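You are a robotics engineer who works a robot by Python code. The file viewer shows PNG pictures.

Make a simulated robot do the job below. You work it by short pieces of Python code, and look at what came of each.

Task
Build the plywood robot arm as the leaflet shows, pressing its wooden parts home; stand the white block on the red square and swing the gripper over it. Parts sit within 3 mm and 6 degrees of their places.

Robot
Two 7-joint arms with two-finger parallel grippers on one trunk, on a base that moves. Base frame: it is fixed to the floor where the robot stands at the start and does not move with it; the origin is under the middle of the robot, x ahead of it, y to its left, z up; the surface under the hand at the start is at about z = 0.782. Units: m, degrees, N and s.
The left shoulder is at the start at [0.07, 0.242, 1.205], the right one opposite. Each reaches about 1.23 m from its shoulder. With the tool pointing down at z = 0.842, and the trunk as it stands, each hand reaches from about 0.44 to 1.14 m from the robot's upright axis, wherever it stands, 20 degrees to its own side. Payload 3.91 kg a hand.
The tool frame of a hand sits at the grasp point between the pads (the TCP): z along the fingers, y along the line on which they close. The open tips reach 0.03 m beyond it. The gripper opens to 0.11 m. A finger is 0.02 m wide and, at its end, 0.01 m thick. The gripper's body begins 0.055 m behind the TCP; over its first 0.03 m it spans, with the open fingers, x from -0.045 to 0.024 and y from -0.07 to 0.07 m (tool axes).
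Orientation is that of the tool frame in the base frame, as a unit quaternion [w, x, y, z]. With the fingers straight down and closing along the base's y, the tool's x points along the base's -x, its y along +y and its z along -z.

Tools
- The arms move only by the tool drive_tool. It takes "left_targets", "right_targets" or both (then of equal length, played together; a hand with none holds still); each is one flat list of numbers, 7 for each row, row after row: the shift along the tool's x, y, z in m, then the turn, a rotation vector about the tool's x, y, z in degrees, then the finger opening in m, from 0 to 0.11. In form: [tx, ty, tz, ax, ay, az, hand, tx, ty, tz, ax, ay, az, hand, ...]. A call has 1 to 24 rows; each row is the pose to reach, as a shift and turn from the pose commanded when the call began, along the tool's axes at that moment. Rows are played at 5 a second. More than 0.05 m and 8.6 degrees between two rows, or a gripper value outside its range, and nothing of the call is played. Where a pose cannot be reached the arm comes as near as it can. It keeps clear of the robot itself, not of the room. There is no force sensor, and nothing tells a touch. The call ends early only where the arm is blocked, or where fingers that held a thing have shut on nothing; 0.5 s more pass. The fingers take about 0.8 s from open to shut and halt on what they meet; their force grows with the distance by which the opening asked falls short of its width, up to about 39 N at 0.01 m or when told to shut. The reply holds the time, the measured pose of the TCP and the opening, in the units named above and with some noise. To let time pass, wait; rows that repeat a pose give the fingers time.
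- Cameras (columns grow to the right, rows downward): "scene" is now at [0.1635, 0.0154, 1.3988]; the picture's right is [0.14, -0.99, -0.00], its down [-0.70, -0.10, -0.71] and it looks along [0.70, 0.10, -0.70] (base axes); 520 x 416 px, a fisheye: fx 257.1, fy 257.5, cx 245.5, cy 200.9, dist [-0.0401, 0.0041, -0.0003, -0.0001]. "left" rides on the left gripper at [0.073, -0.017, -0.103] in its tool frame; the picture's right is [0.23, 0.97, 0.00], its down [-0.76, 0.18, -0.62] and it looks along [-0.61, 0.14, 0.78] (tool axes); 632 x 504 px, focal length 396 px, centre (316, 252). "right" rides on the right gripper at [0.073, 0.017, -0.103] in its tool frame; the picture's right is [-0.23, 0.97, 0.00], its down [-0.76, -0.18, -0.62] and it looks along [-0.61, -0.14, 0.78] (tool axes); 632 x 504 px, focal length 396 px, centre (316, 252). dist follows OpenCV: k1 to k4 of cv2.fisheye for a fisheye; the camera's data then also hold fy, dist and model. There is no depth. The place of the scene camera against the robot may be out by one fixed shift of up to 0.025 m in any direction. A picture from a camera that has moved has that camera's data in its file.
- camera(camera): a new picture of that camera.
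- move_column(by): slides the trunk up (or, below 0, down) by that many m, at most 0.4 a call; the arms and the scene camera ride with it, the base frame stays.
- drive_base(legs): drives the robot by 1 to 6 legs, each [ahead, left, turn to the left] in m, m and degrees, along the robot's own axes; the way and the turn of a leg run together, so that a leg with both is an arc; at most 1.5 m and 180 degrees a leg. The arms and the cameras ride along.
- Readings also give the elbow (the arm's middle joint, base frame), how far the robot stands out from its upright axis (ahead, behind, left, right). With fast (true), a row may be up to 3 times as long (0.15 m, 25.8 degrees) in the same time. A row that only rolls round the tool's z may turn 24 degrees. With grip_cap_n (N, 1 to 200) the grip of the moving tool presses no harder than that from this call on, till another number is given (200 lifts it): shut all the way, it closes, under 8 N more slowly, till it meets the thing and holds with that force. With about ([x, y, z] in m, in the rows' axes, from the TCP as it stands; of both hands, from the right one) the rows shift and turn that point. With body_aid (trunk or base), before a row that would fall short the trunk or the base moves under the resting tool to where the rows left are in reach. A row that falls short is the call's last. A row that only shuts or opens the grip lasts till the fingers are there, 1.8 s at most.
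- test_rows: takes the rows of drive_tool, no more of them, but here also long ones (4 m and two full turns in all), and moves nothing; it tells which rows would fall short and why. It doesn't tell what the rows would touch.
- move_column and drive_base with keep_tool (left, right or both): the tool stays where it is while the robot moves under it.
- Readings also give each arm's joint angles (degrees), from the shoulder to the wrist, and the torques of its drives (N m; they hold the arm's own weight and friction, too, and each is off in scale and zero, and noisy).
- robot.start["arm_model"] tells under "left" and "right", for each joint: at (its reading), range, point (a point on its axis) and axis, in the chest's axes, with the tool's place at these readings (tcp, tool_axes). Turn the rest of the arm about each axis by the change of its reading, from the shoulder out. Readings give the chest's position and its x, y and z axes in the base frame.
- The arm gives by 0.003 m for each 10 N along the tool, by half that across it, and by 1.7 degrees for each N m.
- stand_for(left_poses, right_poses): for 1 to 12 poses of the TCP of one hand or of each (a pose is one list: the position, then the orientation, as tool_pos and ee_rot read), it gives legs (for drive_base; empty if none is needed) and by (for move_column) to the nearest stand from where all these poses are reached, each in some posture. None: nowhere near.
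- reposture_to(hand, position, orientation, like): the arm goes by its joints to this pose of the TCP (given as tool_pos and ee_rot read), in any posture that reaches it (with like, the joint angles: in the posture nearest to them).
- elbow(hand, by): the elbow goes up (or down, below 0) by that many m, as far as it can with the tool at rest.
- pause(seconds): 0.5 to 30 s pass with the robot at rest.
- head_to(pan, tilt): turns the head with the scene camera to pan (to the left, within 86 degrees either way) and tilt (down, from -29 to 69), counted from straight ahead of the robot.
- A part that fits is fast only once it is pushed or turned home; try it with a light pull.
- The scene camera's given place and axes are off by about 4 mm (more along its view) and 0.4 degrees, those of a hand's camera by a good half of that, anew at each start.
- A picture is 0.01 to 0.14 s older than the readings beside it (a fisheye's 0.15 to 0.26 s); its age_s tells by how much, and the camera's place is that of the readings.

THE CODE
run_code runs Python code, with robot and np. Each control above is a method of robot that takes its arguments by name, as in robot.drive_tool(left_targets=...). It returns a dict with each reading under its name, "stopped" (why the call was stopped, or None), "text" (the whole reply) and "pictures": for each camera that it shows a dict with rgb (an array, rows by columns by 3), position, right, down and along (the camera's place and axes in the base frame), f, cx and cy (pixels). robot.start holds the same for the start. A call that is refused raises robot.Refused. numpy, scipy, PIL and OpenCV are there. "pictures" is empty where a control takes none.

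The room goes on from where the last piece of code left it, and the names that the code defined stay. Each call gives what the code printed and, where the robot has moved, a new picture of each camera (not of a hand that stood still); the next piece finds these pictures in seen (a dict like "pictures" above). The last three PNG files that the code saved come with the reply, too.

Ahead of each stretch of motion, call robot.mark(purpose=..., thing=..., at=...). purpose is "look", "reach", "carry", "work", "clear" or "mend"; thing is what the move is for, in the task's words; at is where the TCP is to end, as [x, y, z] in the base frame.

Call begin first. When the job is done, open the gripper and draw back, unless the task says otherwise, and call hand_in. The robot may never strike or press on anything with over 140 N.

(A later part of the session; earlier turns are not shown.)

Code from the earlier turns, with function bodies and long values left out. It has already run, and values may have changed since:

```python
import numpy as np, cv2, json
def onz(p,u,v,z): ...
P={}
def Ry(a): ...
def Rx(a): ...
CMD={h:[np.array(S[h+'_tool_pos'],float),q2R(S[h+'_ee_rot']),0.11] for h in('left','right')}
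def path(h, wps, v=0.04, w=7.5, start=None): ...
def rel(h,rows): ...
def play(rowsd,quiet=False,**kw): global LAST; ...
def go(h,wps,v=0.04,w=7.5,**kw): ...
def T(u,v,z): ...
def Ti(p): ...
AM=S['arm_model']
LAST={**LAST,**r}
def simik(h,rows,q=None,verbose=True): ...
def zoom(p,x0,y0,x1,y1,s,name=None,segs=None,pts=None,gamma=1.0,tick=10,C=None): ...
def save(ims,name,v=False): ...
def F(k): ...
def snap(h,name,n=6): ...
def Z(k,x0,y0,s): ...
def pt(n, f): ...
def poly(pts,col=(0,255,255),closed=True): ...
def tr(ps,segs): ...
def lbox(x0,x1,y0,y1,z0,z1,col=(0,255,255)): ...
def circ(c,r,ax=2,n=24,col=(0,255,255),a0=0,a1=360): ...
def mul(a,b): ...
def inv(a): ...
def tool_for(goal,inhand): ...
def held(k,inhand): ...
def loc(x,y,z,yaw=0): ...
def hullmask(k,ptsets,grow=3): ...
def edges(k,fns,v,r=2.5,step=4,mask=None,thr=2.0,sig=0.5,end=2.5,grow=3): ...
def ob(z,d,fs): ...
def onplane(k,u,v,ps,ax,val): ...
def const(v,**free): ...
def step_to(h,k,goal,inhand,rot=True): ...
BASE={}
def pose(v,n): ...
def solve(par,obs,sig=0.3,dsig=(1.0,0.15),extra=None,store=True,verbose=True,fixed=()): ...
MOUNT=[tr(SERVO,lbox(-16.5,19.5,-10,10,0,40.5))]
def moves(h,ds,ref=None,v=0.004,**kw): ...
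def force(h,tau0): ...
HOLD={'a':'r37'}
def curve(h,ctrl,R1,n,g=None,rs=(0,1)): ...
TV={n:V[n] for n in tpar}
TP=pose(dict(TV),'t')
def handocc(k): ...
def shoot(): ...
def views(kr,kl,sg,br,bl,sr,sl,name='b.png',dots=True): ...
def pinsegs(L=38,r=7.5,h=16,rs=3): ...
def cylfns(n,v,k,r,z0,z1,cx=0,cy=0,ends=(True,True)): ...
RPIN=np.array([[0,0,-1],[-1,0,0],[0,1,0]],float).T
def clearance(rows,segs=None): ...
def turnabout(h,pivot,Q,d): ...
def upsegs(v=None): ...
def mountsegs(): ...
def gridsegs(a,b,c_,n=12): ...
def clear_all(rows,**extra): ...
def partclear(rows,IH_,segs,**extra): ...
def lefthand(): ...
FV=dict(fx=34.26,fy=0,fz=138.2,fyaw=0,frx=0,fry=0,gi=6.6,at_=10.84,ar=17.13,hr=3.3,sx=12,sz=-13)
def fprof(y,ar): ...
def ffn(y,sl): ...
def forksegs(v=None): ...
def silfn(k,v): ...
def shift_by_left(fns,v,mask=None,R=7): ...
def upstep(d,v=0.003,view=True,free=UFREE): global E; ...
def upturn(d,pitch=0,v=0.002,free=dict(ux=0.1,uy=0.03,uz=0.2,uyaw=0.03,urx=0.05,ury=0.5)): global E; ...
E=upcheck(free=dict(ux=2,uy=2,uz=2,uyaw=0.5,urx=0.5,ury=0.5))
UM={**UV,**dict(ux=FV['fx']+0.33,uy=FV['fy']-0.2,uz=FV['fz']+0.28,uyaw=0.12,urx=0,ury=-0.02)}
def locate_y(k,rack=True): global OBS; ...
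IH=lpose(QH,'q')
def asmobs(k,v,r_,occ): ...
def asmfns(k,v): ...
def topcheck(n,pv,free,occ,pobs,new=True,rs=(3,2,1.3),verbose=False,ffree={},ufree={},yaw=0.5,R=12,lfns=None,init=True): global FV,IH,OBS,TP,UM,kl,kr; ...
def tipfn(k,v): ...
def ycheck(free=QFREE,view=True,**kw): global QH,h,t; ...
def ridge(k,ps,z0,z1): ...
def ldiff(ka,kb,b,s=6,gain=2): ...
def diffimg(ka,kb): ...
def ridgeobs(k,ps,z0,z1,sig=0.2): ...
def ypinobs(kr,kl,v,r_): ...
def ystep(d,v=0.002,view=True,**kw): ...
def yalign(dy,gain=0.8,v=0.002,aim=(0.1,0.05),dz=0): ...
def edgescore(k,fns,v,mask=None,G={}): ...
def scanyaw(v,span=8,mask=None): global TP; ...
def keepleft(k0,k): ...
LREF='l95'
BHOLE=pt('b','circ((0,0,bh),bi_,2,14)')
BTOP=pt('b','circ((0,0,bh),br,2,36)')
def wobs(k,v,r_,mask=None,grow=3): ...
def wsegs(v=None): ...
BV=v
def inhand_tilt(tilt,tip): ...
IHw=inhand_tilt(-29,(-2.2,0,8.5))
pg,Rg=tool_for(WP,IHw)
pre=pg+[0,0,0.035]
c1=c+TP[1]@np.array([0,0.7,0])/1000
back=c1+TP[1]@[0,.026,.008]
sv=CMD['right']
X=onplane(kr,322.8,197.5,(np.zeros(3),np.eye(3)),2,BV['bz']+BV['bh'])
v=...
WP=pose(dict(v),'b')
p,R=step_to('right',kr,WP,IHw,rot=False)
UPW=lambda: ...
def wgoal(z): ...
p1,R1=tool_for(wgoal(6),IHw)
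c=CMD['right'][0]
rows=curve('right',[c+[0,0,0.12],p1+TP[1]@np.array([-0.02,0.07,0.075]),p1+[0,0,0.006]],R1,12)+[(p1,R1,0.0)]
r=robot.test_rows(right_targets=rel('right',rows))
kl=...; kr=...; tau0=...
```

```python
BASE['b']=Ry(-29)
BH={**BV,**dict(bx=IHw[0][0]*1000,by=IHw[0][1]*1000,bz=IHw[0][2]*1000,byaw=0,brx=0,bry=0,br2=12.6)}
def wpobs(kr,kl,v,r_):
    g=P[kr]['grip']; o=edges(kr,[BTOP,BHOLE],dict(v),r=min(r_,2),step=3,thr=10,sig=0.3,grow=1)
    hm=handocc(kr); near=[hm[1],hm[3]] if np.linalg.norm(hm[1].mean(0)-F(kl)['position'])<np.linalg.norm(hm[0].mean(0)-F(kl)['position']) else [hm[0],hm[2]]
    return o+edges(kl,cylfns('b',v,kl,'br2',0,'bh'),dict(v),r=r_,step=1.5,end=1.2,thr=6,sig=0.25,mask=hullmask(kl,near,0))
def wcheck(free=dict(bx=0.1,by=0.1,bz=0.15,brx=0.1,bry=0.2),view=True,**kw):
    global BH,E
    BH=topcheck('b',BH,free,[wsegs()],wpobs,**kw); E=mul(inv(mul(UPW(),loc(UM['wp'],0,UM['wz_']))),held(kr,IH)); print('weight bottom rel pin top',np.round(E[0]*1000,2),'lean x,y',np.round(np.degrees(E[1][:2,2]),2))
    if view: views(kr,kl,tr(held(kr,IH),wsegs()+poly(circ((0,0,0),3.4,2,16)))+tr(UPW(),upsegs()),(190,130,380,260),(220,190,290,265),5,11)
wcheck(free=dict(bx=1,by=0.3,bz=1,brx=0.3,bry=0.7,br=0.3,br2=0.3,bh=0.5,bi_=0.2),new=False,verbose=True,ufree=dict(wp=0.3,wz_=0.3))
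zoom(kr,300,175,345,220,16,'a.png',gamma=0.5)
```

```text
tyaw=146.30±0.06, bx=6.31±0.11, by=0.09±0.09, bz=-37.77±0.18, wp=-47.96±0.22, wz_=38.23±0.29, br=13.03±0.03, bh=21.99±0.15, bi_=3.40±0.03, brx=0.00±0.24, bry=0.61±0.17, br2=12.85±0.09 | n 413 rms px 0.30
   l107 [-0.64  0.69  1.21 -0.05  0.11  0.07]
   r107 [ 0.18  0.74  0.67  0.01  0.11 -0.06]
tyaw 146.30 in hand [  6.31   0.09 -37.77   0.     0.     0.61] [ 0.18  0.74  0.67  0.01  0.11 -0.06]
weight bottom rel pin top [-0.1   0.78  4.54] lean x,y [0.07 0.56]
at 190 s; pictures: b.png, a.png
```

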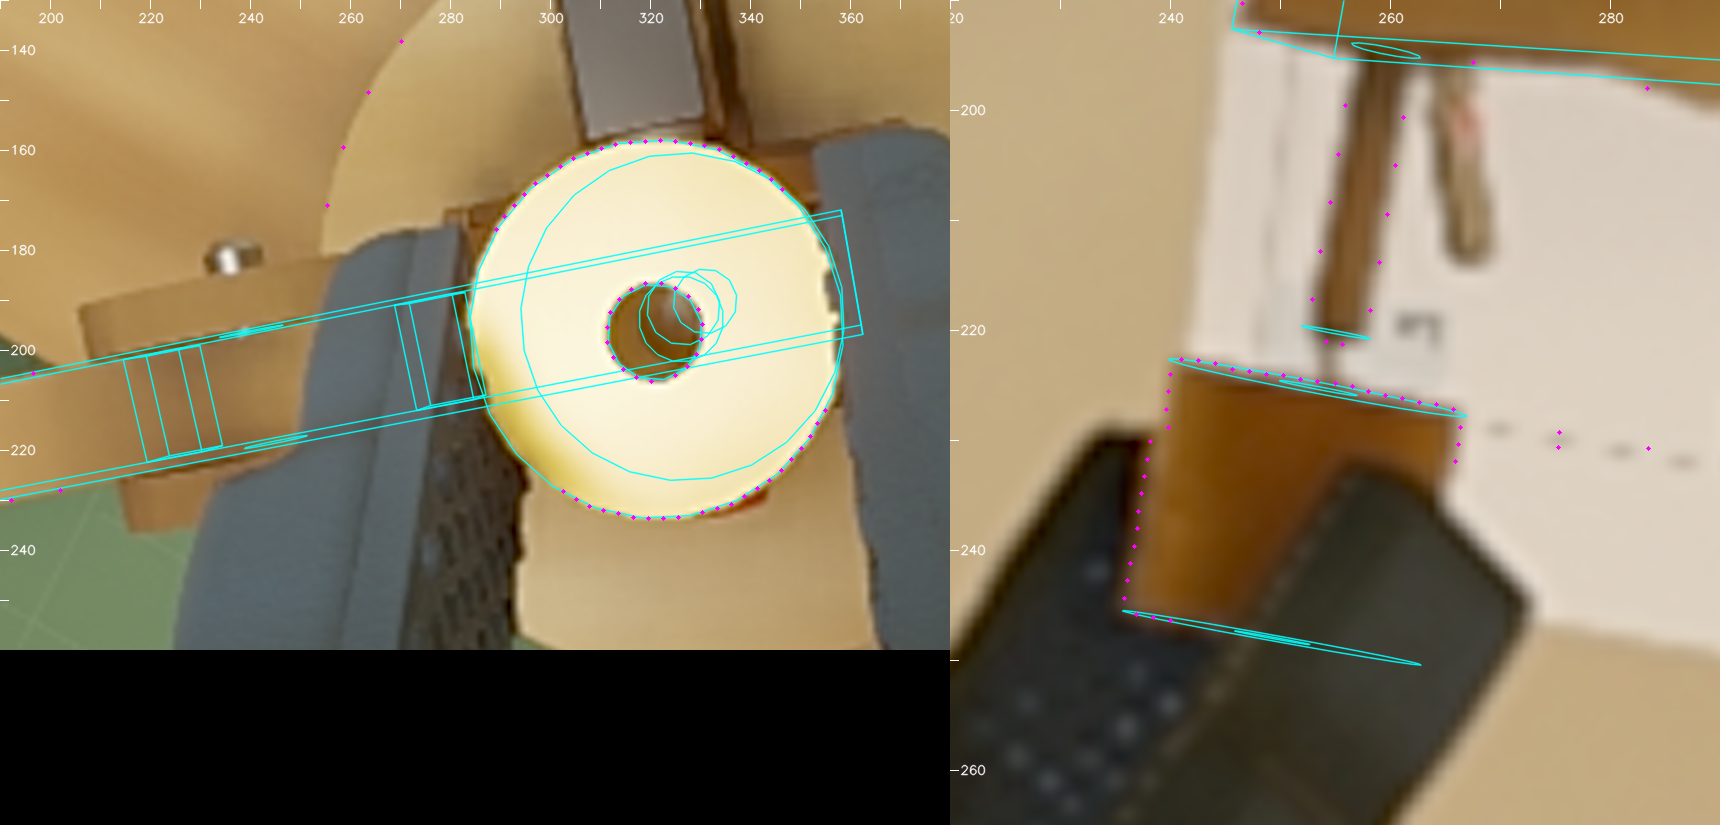

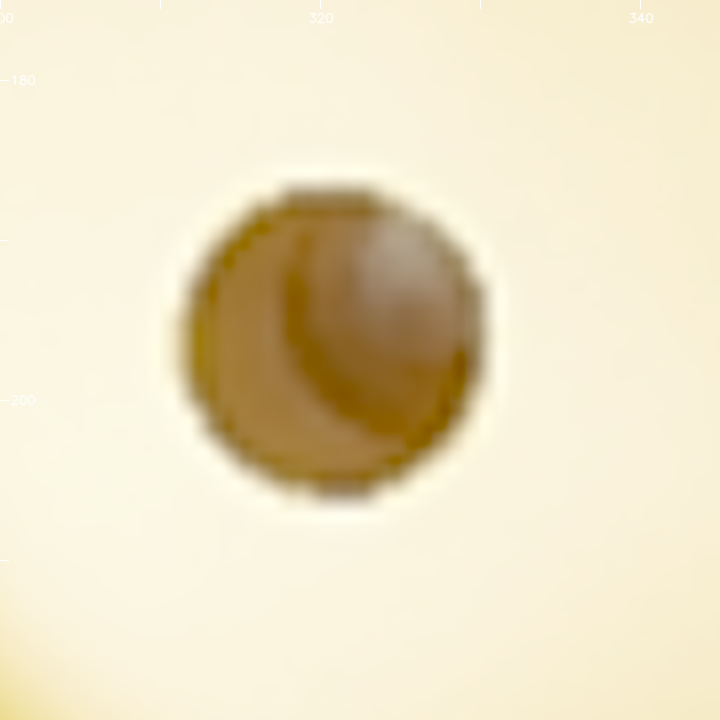

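```python
w=turnabout('right',held(kr,IH)[0],TP[1]@Rx(0.4)@TP[1].T,(0.0,-0.75,-3.0))
go('right',[w],v=0.002); force('right',tau0); wcheck()
```

```text
right pos [0.6575 0.3451 1.0615] err mm [ 0.9 -1.   1.1] rot err [ 0.09 -0.32 -0.22] grip 0.0242 
   q [66.3, 29.4, -81.7, 110.2, 41.4, -84.6, -107.2] tau [48.38, -4.21, 17.48, 10.03, -0.88, -0.16, 0.57] t 190.2
force by hand (turntable axes) [-0.3 -0.4 -0.2]
tyaw 146.24 in hand [  6.28   0.14 -37.78   0.     0.09   0.69] [-1.28 -0.22  3.61 -0.02  0.11 -0.19]
weight bottom rel pin top [-0.8   0.17  2.39] lean x,y [0.16 0.59]
at 190 s; pictures: scene, b.png
```

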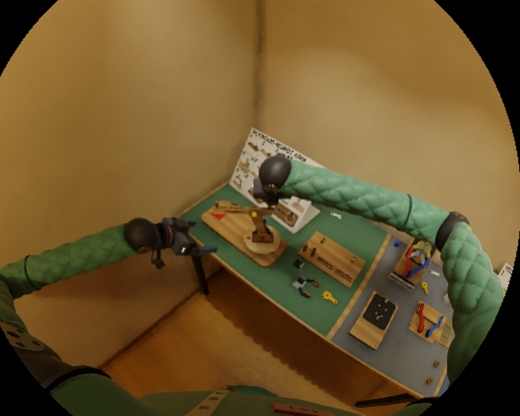

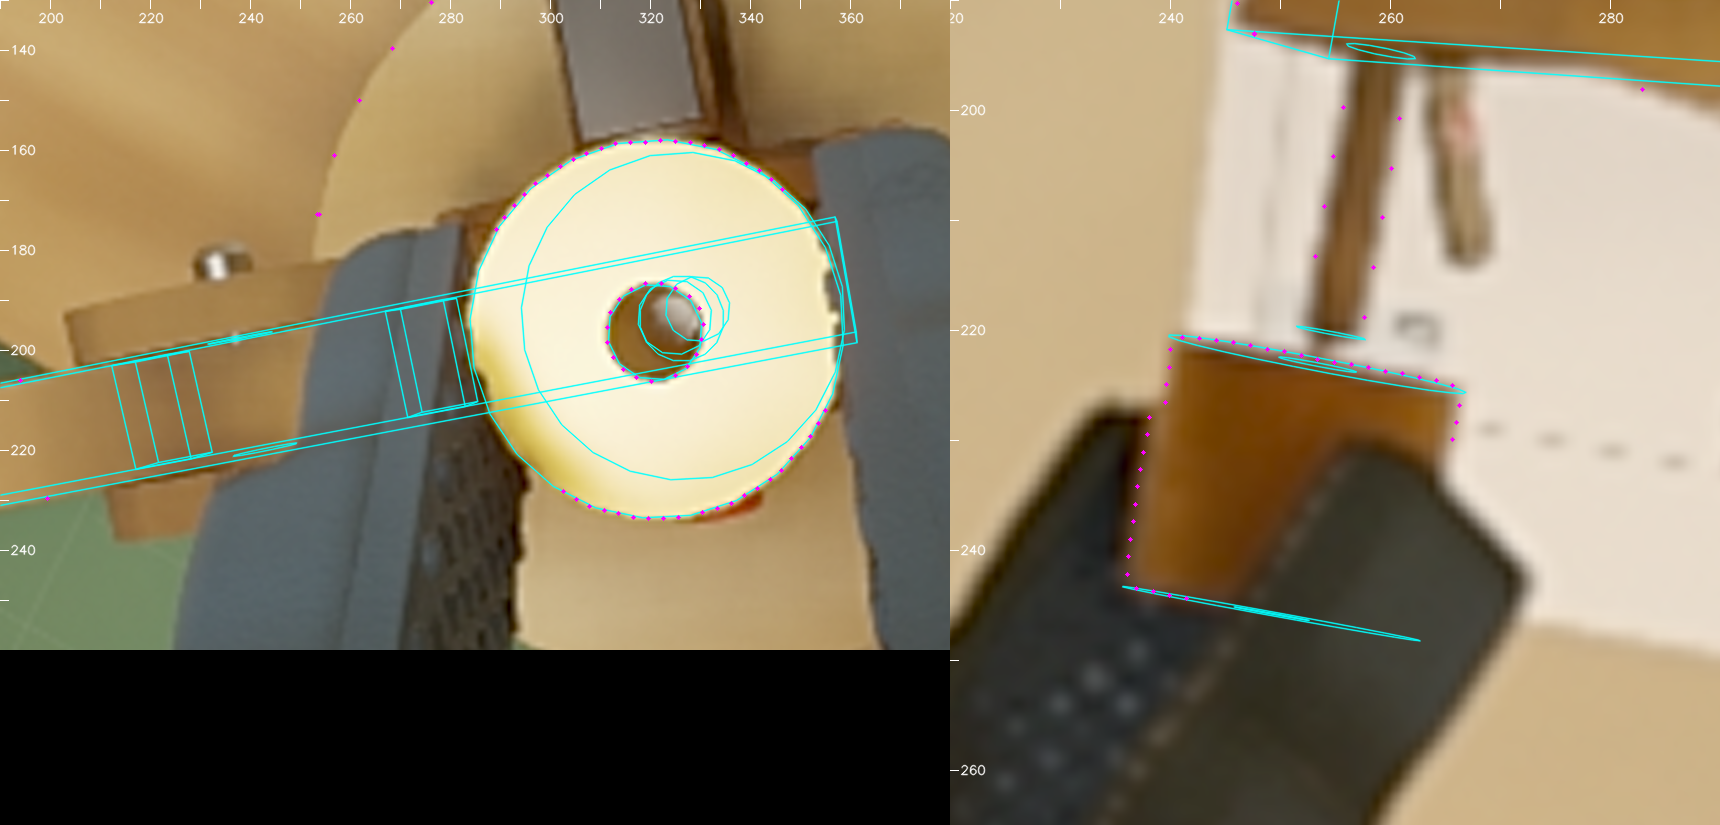

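```python
moves('right',[(0.6,-0.1,-1.2),(0.6,-0.1,-4.2)],v=0.002); f=force('right',tau0); wcheck()
```

```text
right pos [0.6566 0.3456 1.0546] err mm [ 0.5 -0.9 -1.6] rot err [-0.36 -0.03 -0.17] grip 0.0242 
   q [66.1, 29.2, -81.8, 109.7, 41.7, -84.6, -107.4] tau [48.47, -4.33, 18.05, 11.54, -0.9, -0.11, 0.72] t 191.0
force by hand (turntable axes) [-0.1  0.7  1.5]
tyaw 146.29 in hand [  6.26   0.16 -37.8    0.     0.09   0.76] [ 1.02  1.68  1.15  0.03  0.15 -0.07]
weight bottom rel pin top [ 0.08 -0.06 -2.77] lean x,y [0.2  0.06]
at 191 s; pictures: scene, right, b.png
```

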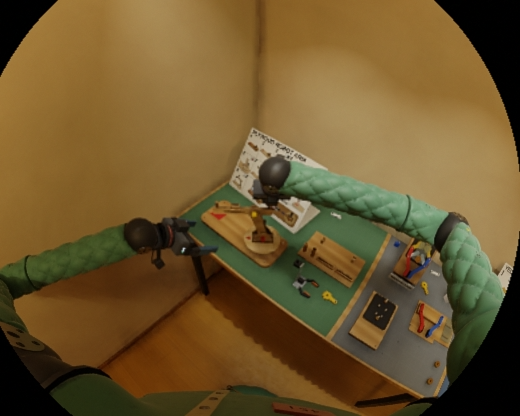

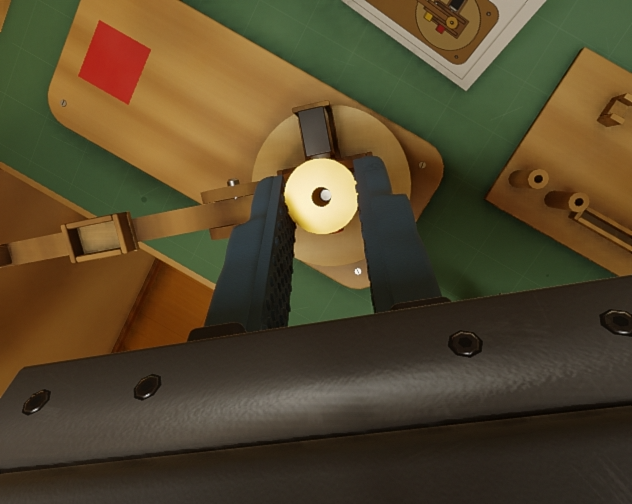

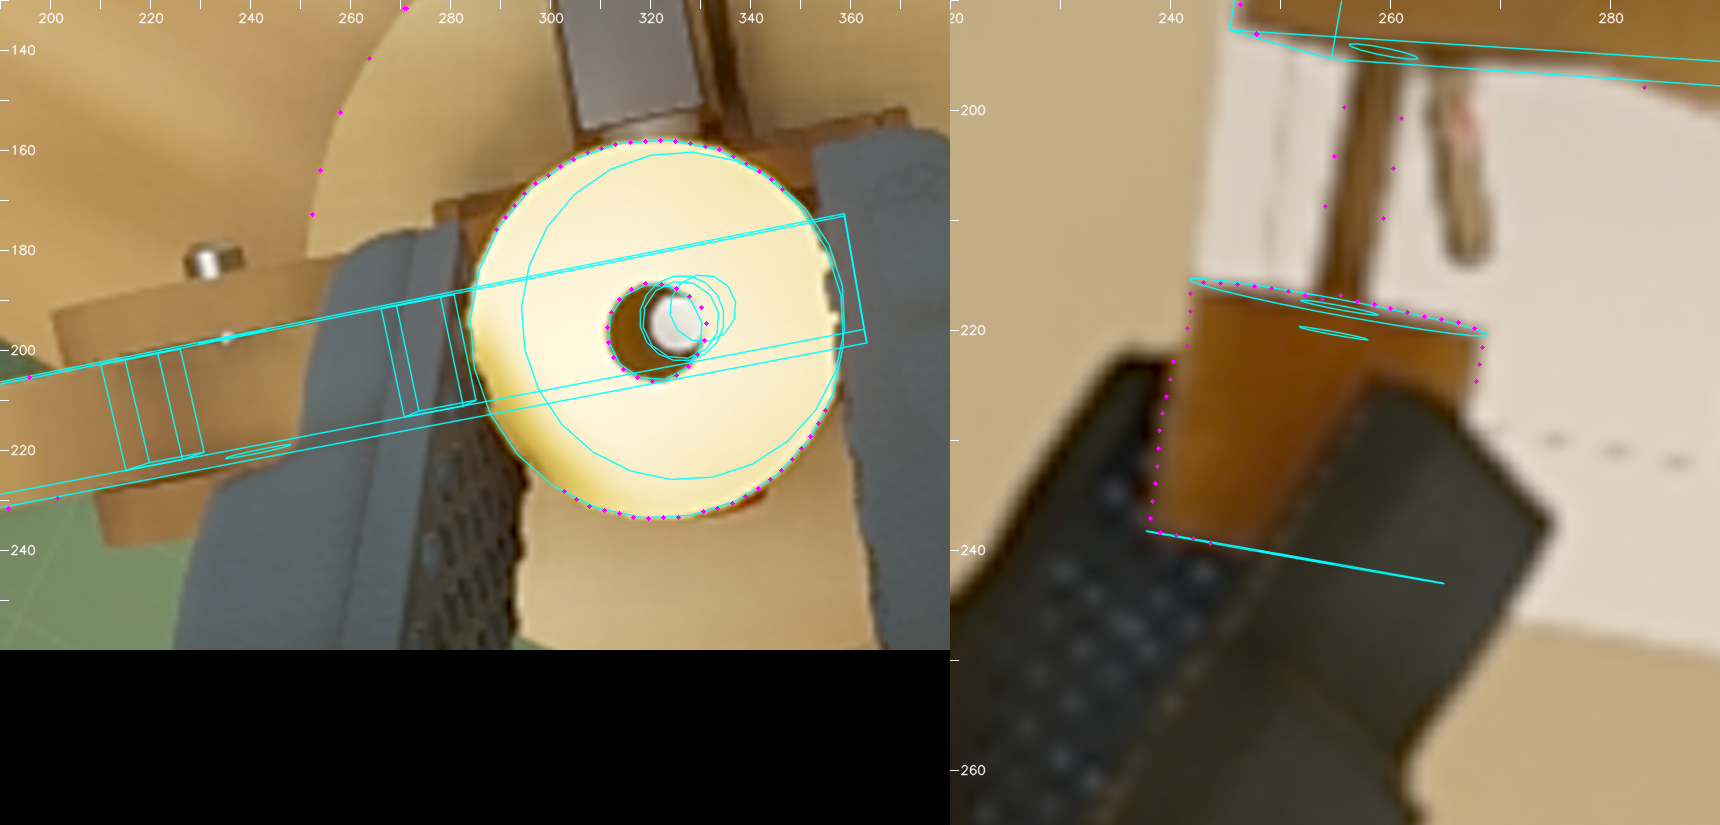

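```python
moves('right',[(0,0,-12)],v=0.004); f=force('right',tau0); wcheck(view=False)
d=-0.8*E[0]*1000; print(d)
if np.abs(f).max()<4 and np.abs(d[:2]).max()<1:
    moves('right',[(d[0],d[1],-3),(d[0],d[1],-24.7-E[0][2]*1000)],v=0.003); f=force('right',tau0); wcheck()
```

```text
right pos [0.6564 0.3464 1.0439] err mm [ 0.3 -0.1 -0.3] rot err [-0.46 -0.08 -0.2 ] grip 0.0242 
   q [65.5, 29.0, -82.3, 109.1, 41.0, -83.8, -107.3] tau [48.42, -5.19, 17.45, 11.09, -0.89, 0.01, 0.66] t 191.9
force by hand (turntable axes) [ 0.7 -0.   0.4]
tyaw 146.30 in hand [  6.28   0.13 -37.81   0.     0.12   0.74] [ 1.78  0.07  3.41  0.08  0.11 -0.14]
weight bottom rel pin top [  0.51  -0.29 -14.33] lean x,y [0.24 0.05]
[-0.4078  0.2305 11.4615]
right pos [0.6572 0.3458 1.0338] err mm [ 0.9 -0.3  0. ] rot err [-0.36 -0.03 -0.17] grip 0.0242 
   q [65.0, 29.0, -82.6, 108.7, 40.4, -83.2, -107.4] tau [47.56, -2.89, 18.55, 10.11, -1.11, -0.07, 0.7] t 193.3
force by hand (turntable axes) [-0.4 -1.5  0.1]
tyaw 146.24 in hand [  6.3    0.14 -37.81   0.     0.12   0.73] [-0.1  -0.21  2.31 -0.04  0.09 -0.14]
weight bottom rel pin top [ -0.05  -0.53 -23.85] lean x,y [0.27 0.05]
at 193 s; pictures: scene, right, b.png
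```

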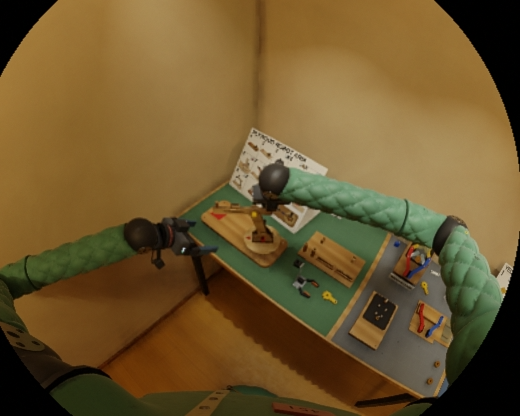

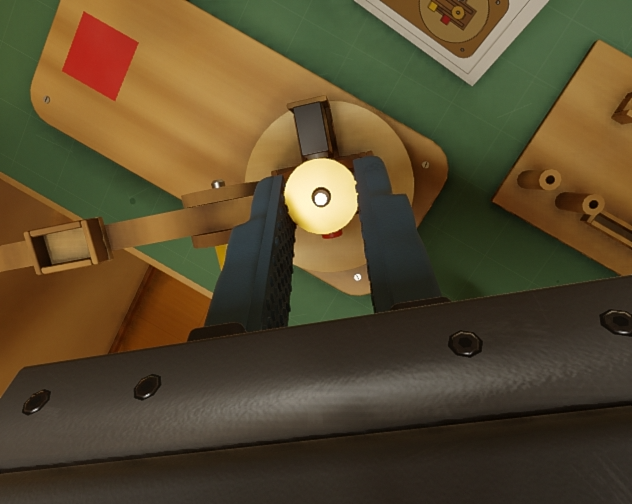

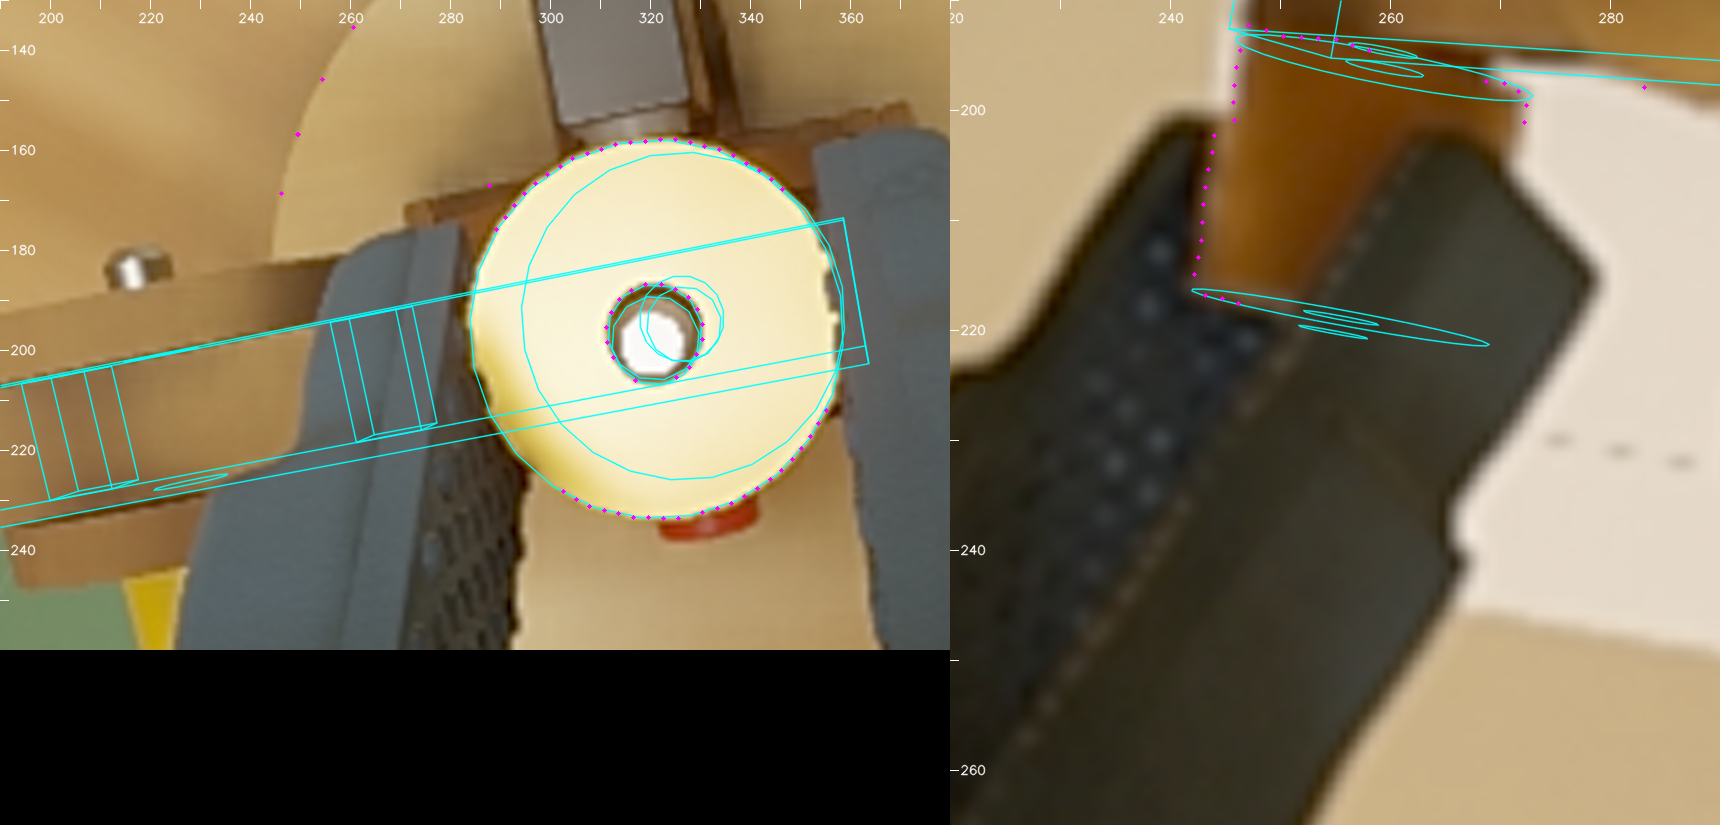

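```python
print(P['r8'].get('delta')); snap('scene','s110',6)
save([zoom('r8',470,245,515,295,13,gamma=0.6),zoom('l67',75,82,110,117,16,gamma=0.55),zoom('s110',375,215,455,295,8,gamma=0.7)],'a.png')
print([k for k in P if k[0]=='r' and int(''.join(ch for ch in k if ch.isdigit()) or 0)<10]); 
save([zoom(k,0,0,632,400,1,gamma=0.6) for k in('r3','r4','r5') if k in P],'b.png')
```

```text
[-0.6217  0.5424 -0.111   0.0345  0.1163  0.0686]
['r0', 'r2', 'r3', 'r4', 'r5', 'r6', 'r7', 'r8', 'r9']
at 193 s; pictures: a.png, b.png
```

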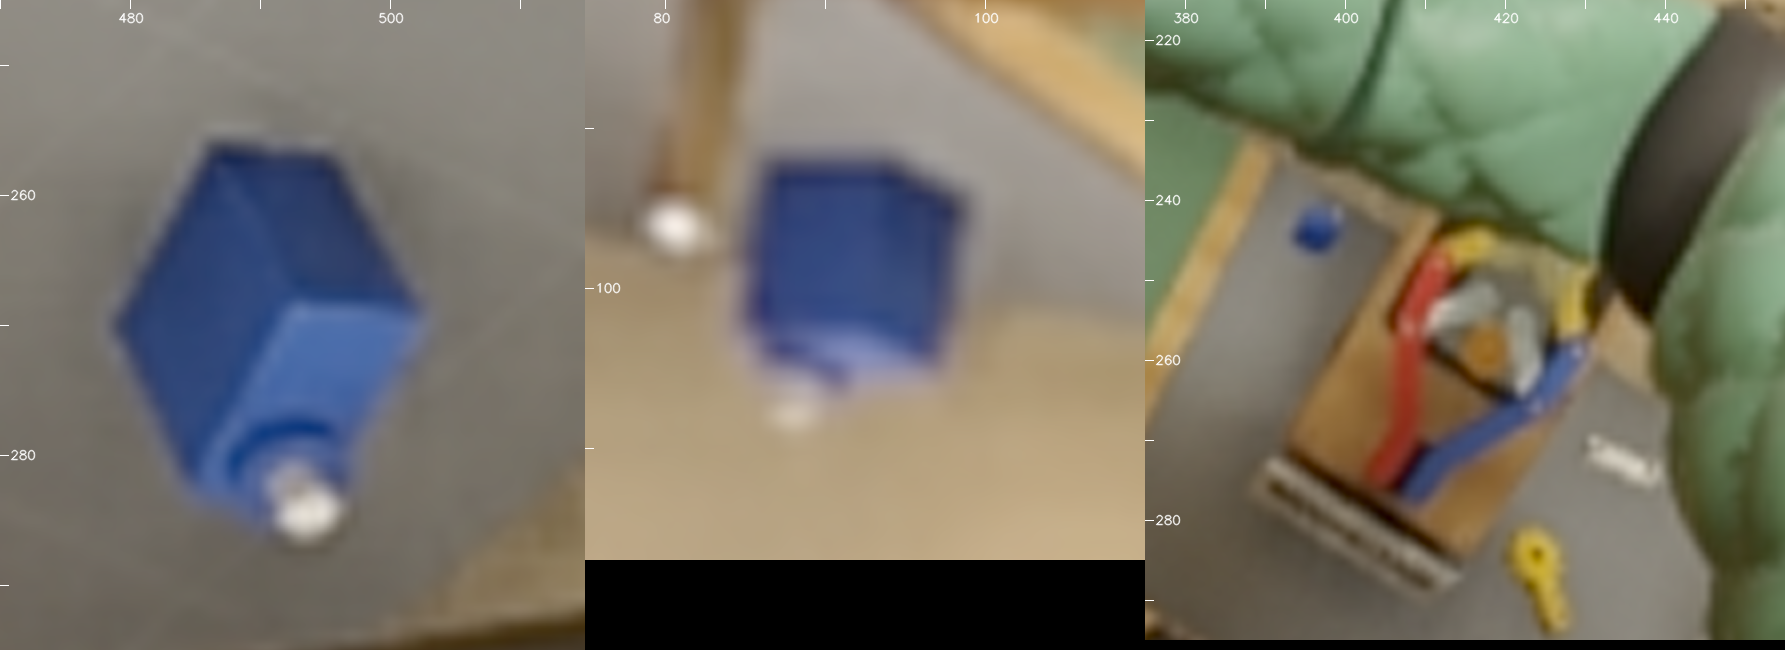

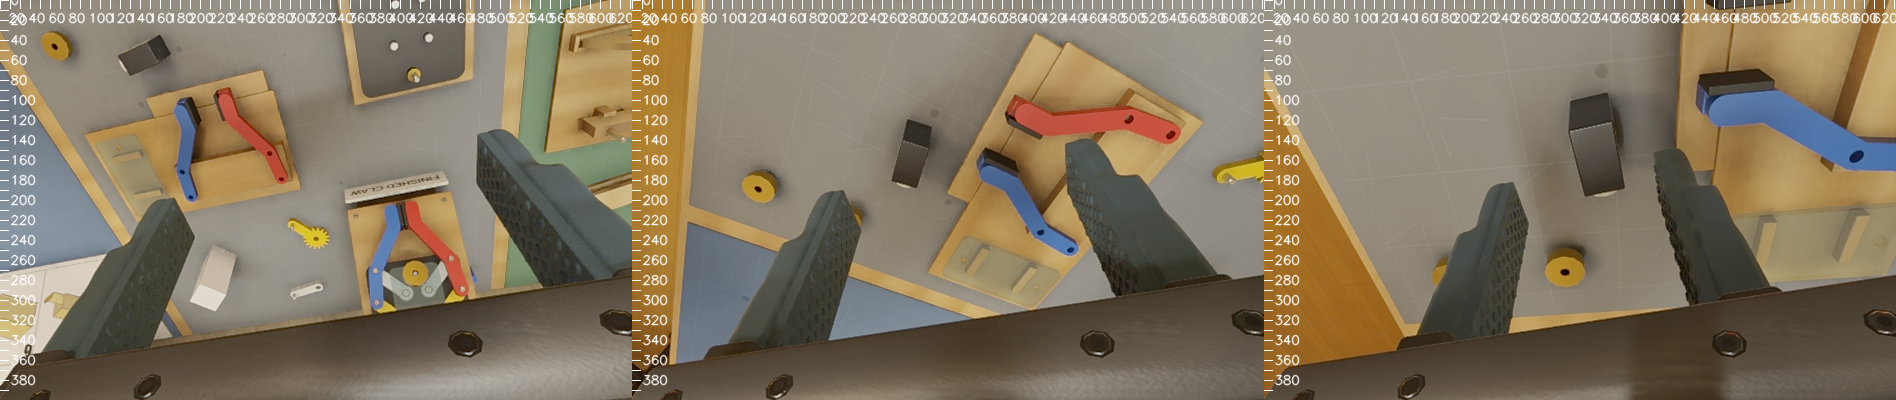

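```python
HOLD.clear()
p0=T(1.109,-0.302,0.7825)*1000
SV2=dict(cx=p0[0],cy=p0[1],cz=782.5,cyaw=-80,cl=11.4,cw=6,ch=22.5,cs=5.5,ct=31)
cm={'b'+a+b:f'({sa}cl,{sb}cw,0)' for a,sa in(('p',''),('m','-')) for b,sb in(('p',''),('m','-'))}; cm.update({'t'+n[1:]:e_.replace(',0)',',ch)') for n,e_ in list(cm.items())}); cm['sh']='(cs,0,ct)'
cf={n:pt('c',e_) for n,e_ in cm.items()}
CO=ob(Z('r8',470,245,13),dict(bmm=(212,143),bmp=(328,153),bpm=(112,322),tmm=(297,302),tmp=(425,312),tpm=(192,490),sh=(308,512)),cf)+ob(Z('l67',75-585/16,82,16),dict(bpm=(762,158),bmm=(893,156),bmp=(968,196),tpm=(738,325),tmp=(940,372),sh=(793,414)),cf)
SV2=solve(const(SV2,cx=20,cy=20,cz=1,cyaw=30,cl=1,cw=0.5,ch=3,cs=2,ct=5),[o+(0.4,) for o in CO],store=False)
print(Ti(pose(dict(SV2),'c')[0]),SV2['cyaw']-16.3)
save([zoom('l67',0,40,140,200,5.5,gamma=0.5),zoom('r8',280,230,520,330,4.5,gamma=0.55)],'a.png')
save([zoom('r3',330,160,500,330,5,gamma=0.55),zoom('l106',0,0,140,200,4.5,gamma=0.5)],'b.png')
```

```text
cx=1152.74±2.48, cy=19.07±1.53, cz=782.59±0.96, cyaw=-53.36±1.06, cl=10.89±0.25, cw=5.50±0.20, ch=21.44±0.43, cs=5.71±0.60, ct=29.13±0.62 | n 13 rms px 0.20
   l67 [ 0.02  0.26 -0.02  0.02  0.01  0.1 ]
   r8 [-0.03 -0.25 -0.07 -0.02 -0.   -0.04]
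[ 1.1118 -0.3052  0.7826] -69.65517912507643
at 193 s; pictures: a.png, b.png
```

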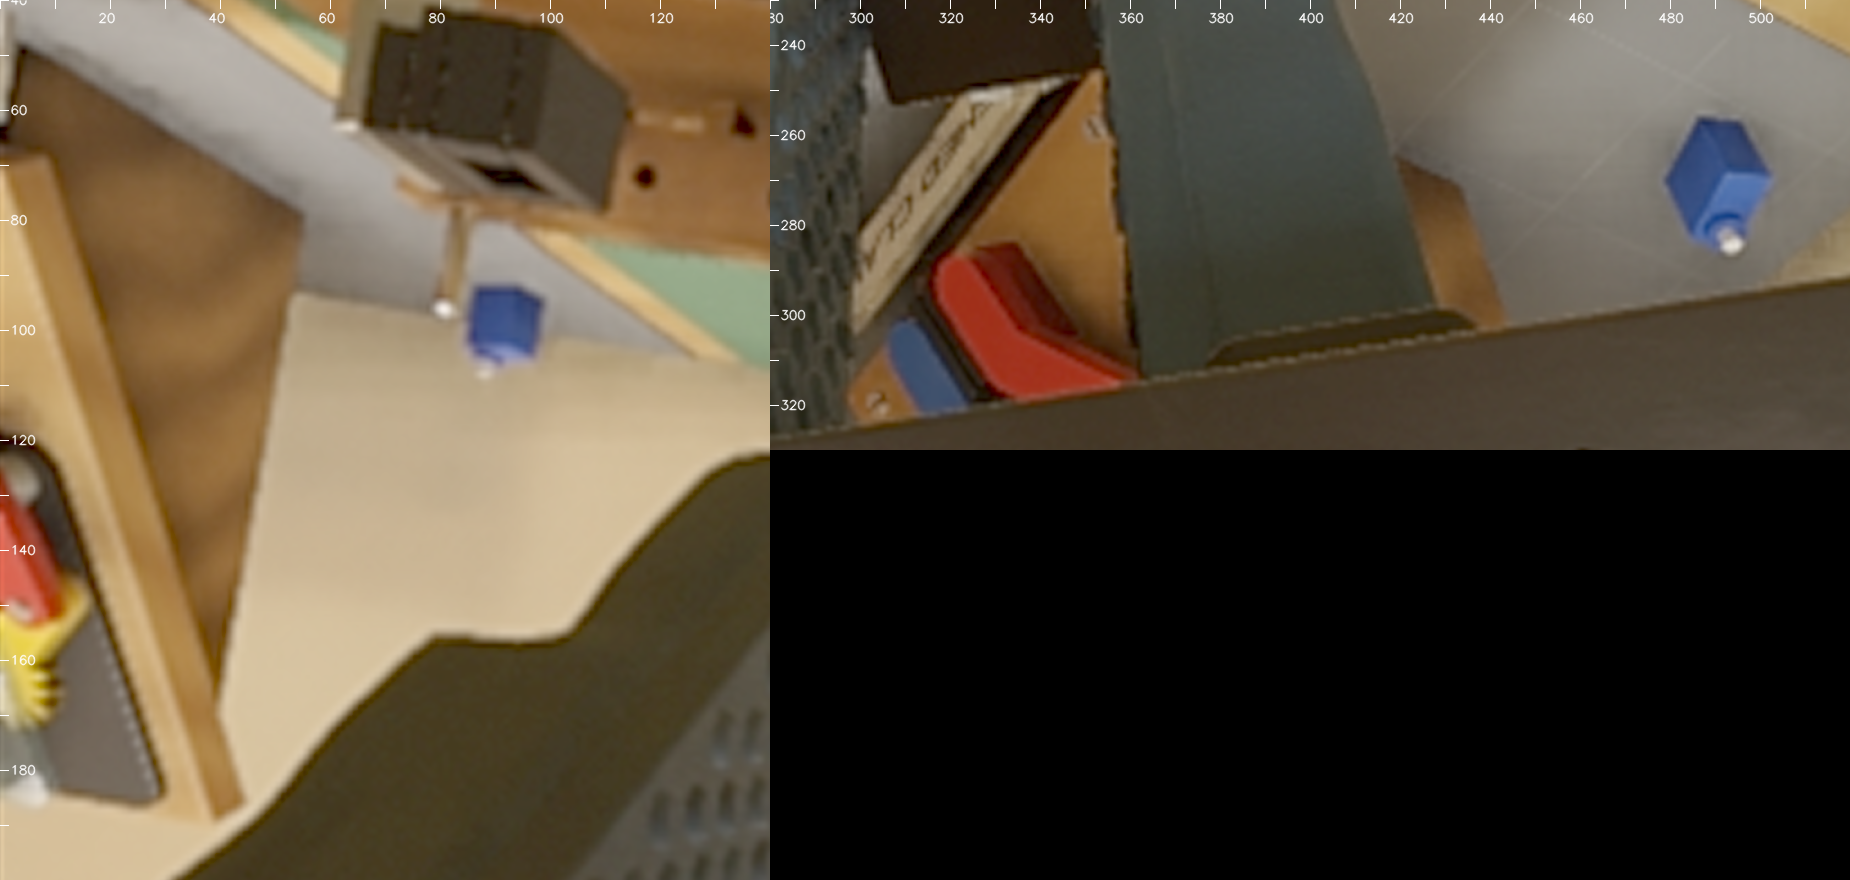

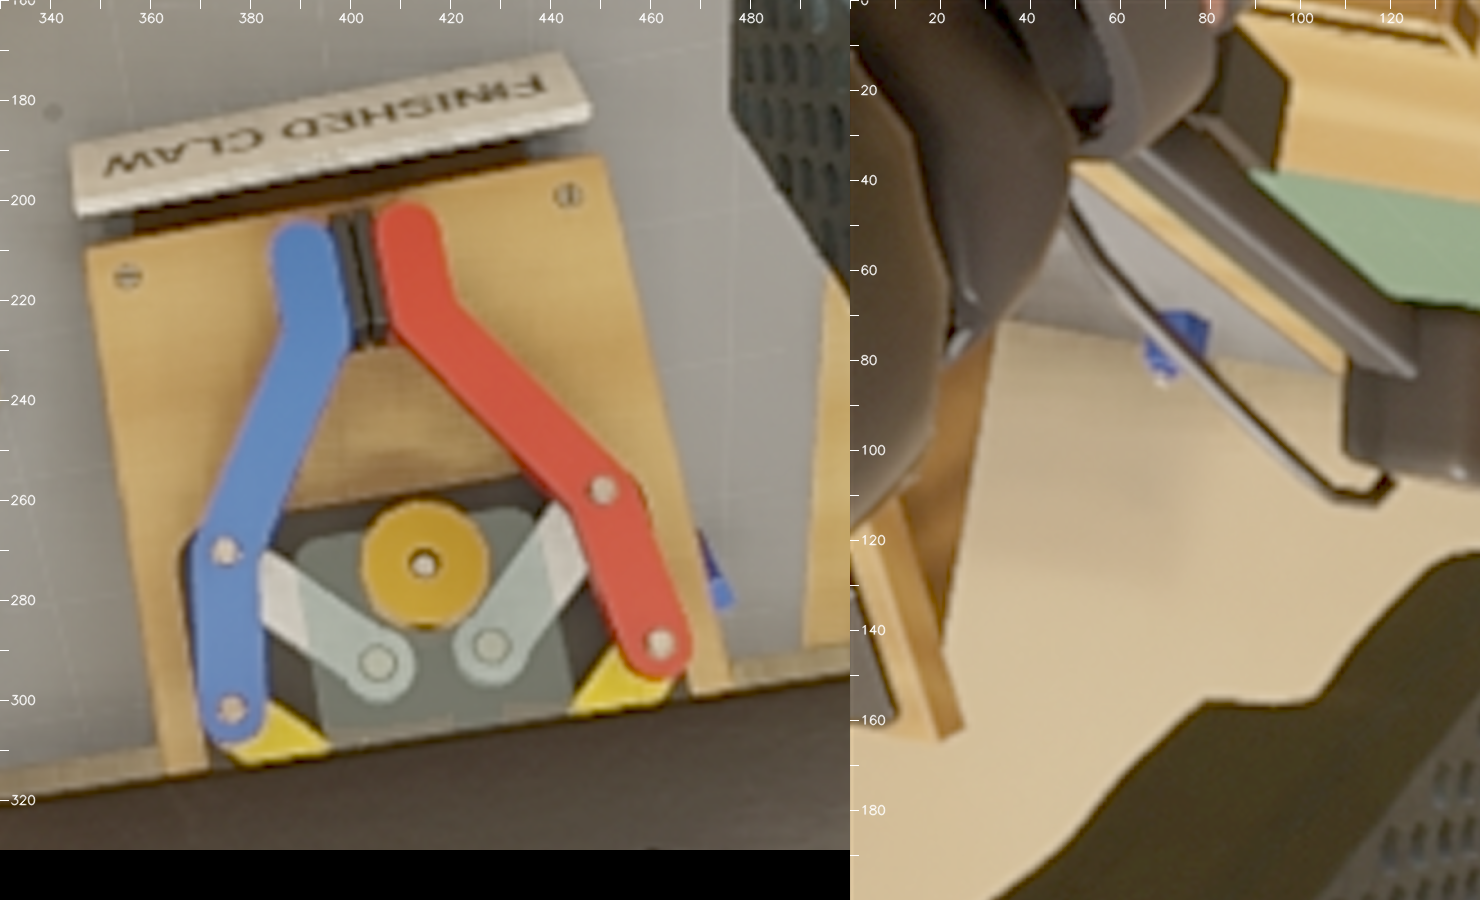

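```python
def hbox(k): return tr(held(k,loc(0,0,0)),lbox(-24,45,-70,70,55,85)+lbox(-98,-62,-1,35,94,130))
save([zoom('l67',195,120,330,300,5,gamma=0.45,segs=hbox('r67')),zoom('l90',0,50,170,220,5,gamma=0.45,segs=hbox('r90'))],'a.png')
save([zoom('l75',20,0,290,270,3.4,gamma=0.45,segs=hbox('r75')),zoom('l33',0,0,290,270,3.2,gamma=0.45,segs=hbox('r33')) if 'l33' in P else zoom('l49',0,30,230,230,4,gamma=0.45,segs=hbox('r49'))],'b.png')
for k,u_,v_ in(('r8',505,289),('r8',546,254),('r8',630,189),('r9',605,276.5),('r9',615.5,260),('l67',127,105),('l67',54,93.5)):
    print(k,Ti(onz(F(k),u_,v_,0.7825)))
print(AM['right']['range'])
```

```text
r8 [ 1.1586 -0.3225  0.7825]
r8 [ 1.1587 -0.26    0.7825]
r8 [ 1.1657 -0.1608  0.7825]
r9 [ 1.1622 -0.2854  0.7825]
r9 [ 1.1603 -0.2623  0.7825]
l67 [ 1.1578 -0.2628  0.7825]
l67 [ 1.1615 -0.421   0.7825]
[[-66.0, 170.0], [-23.0, 147.0], [-147.0, 147.0], [2.0, 144.0], [-164.0, 164.0], [-115.0, 115.0], [-172.0, 172.0]]
at 193 s; pictures: a.png, b.png
```

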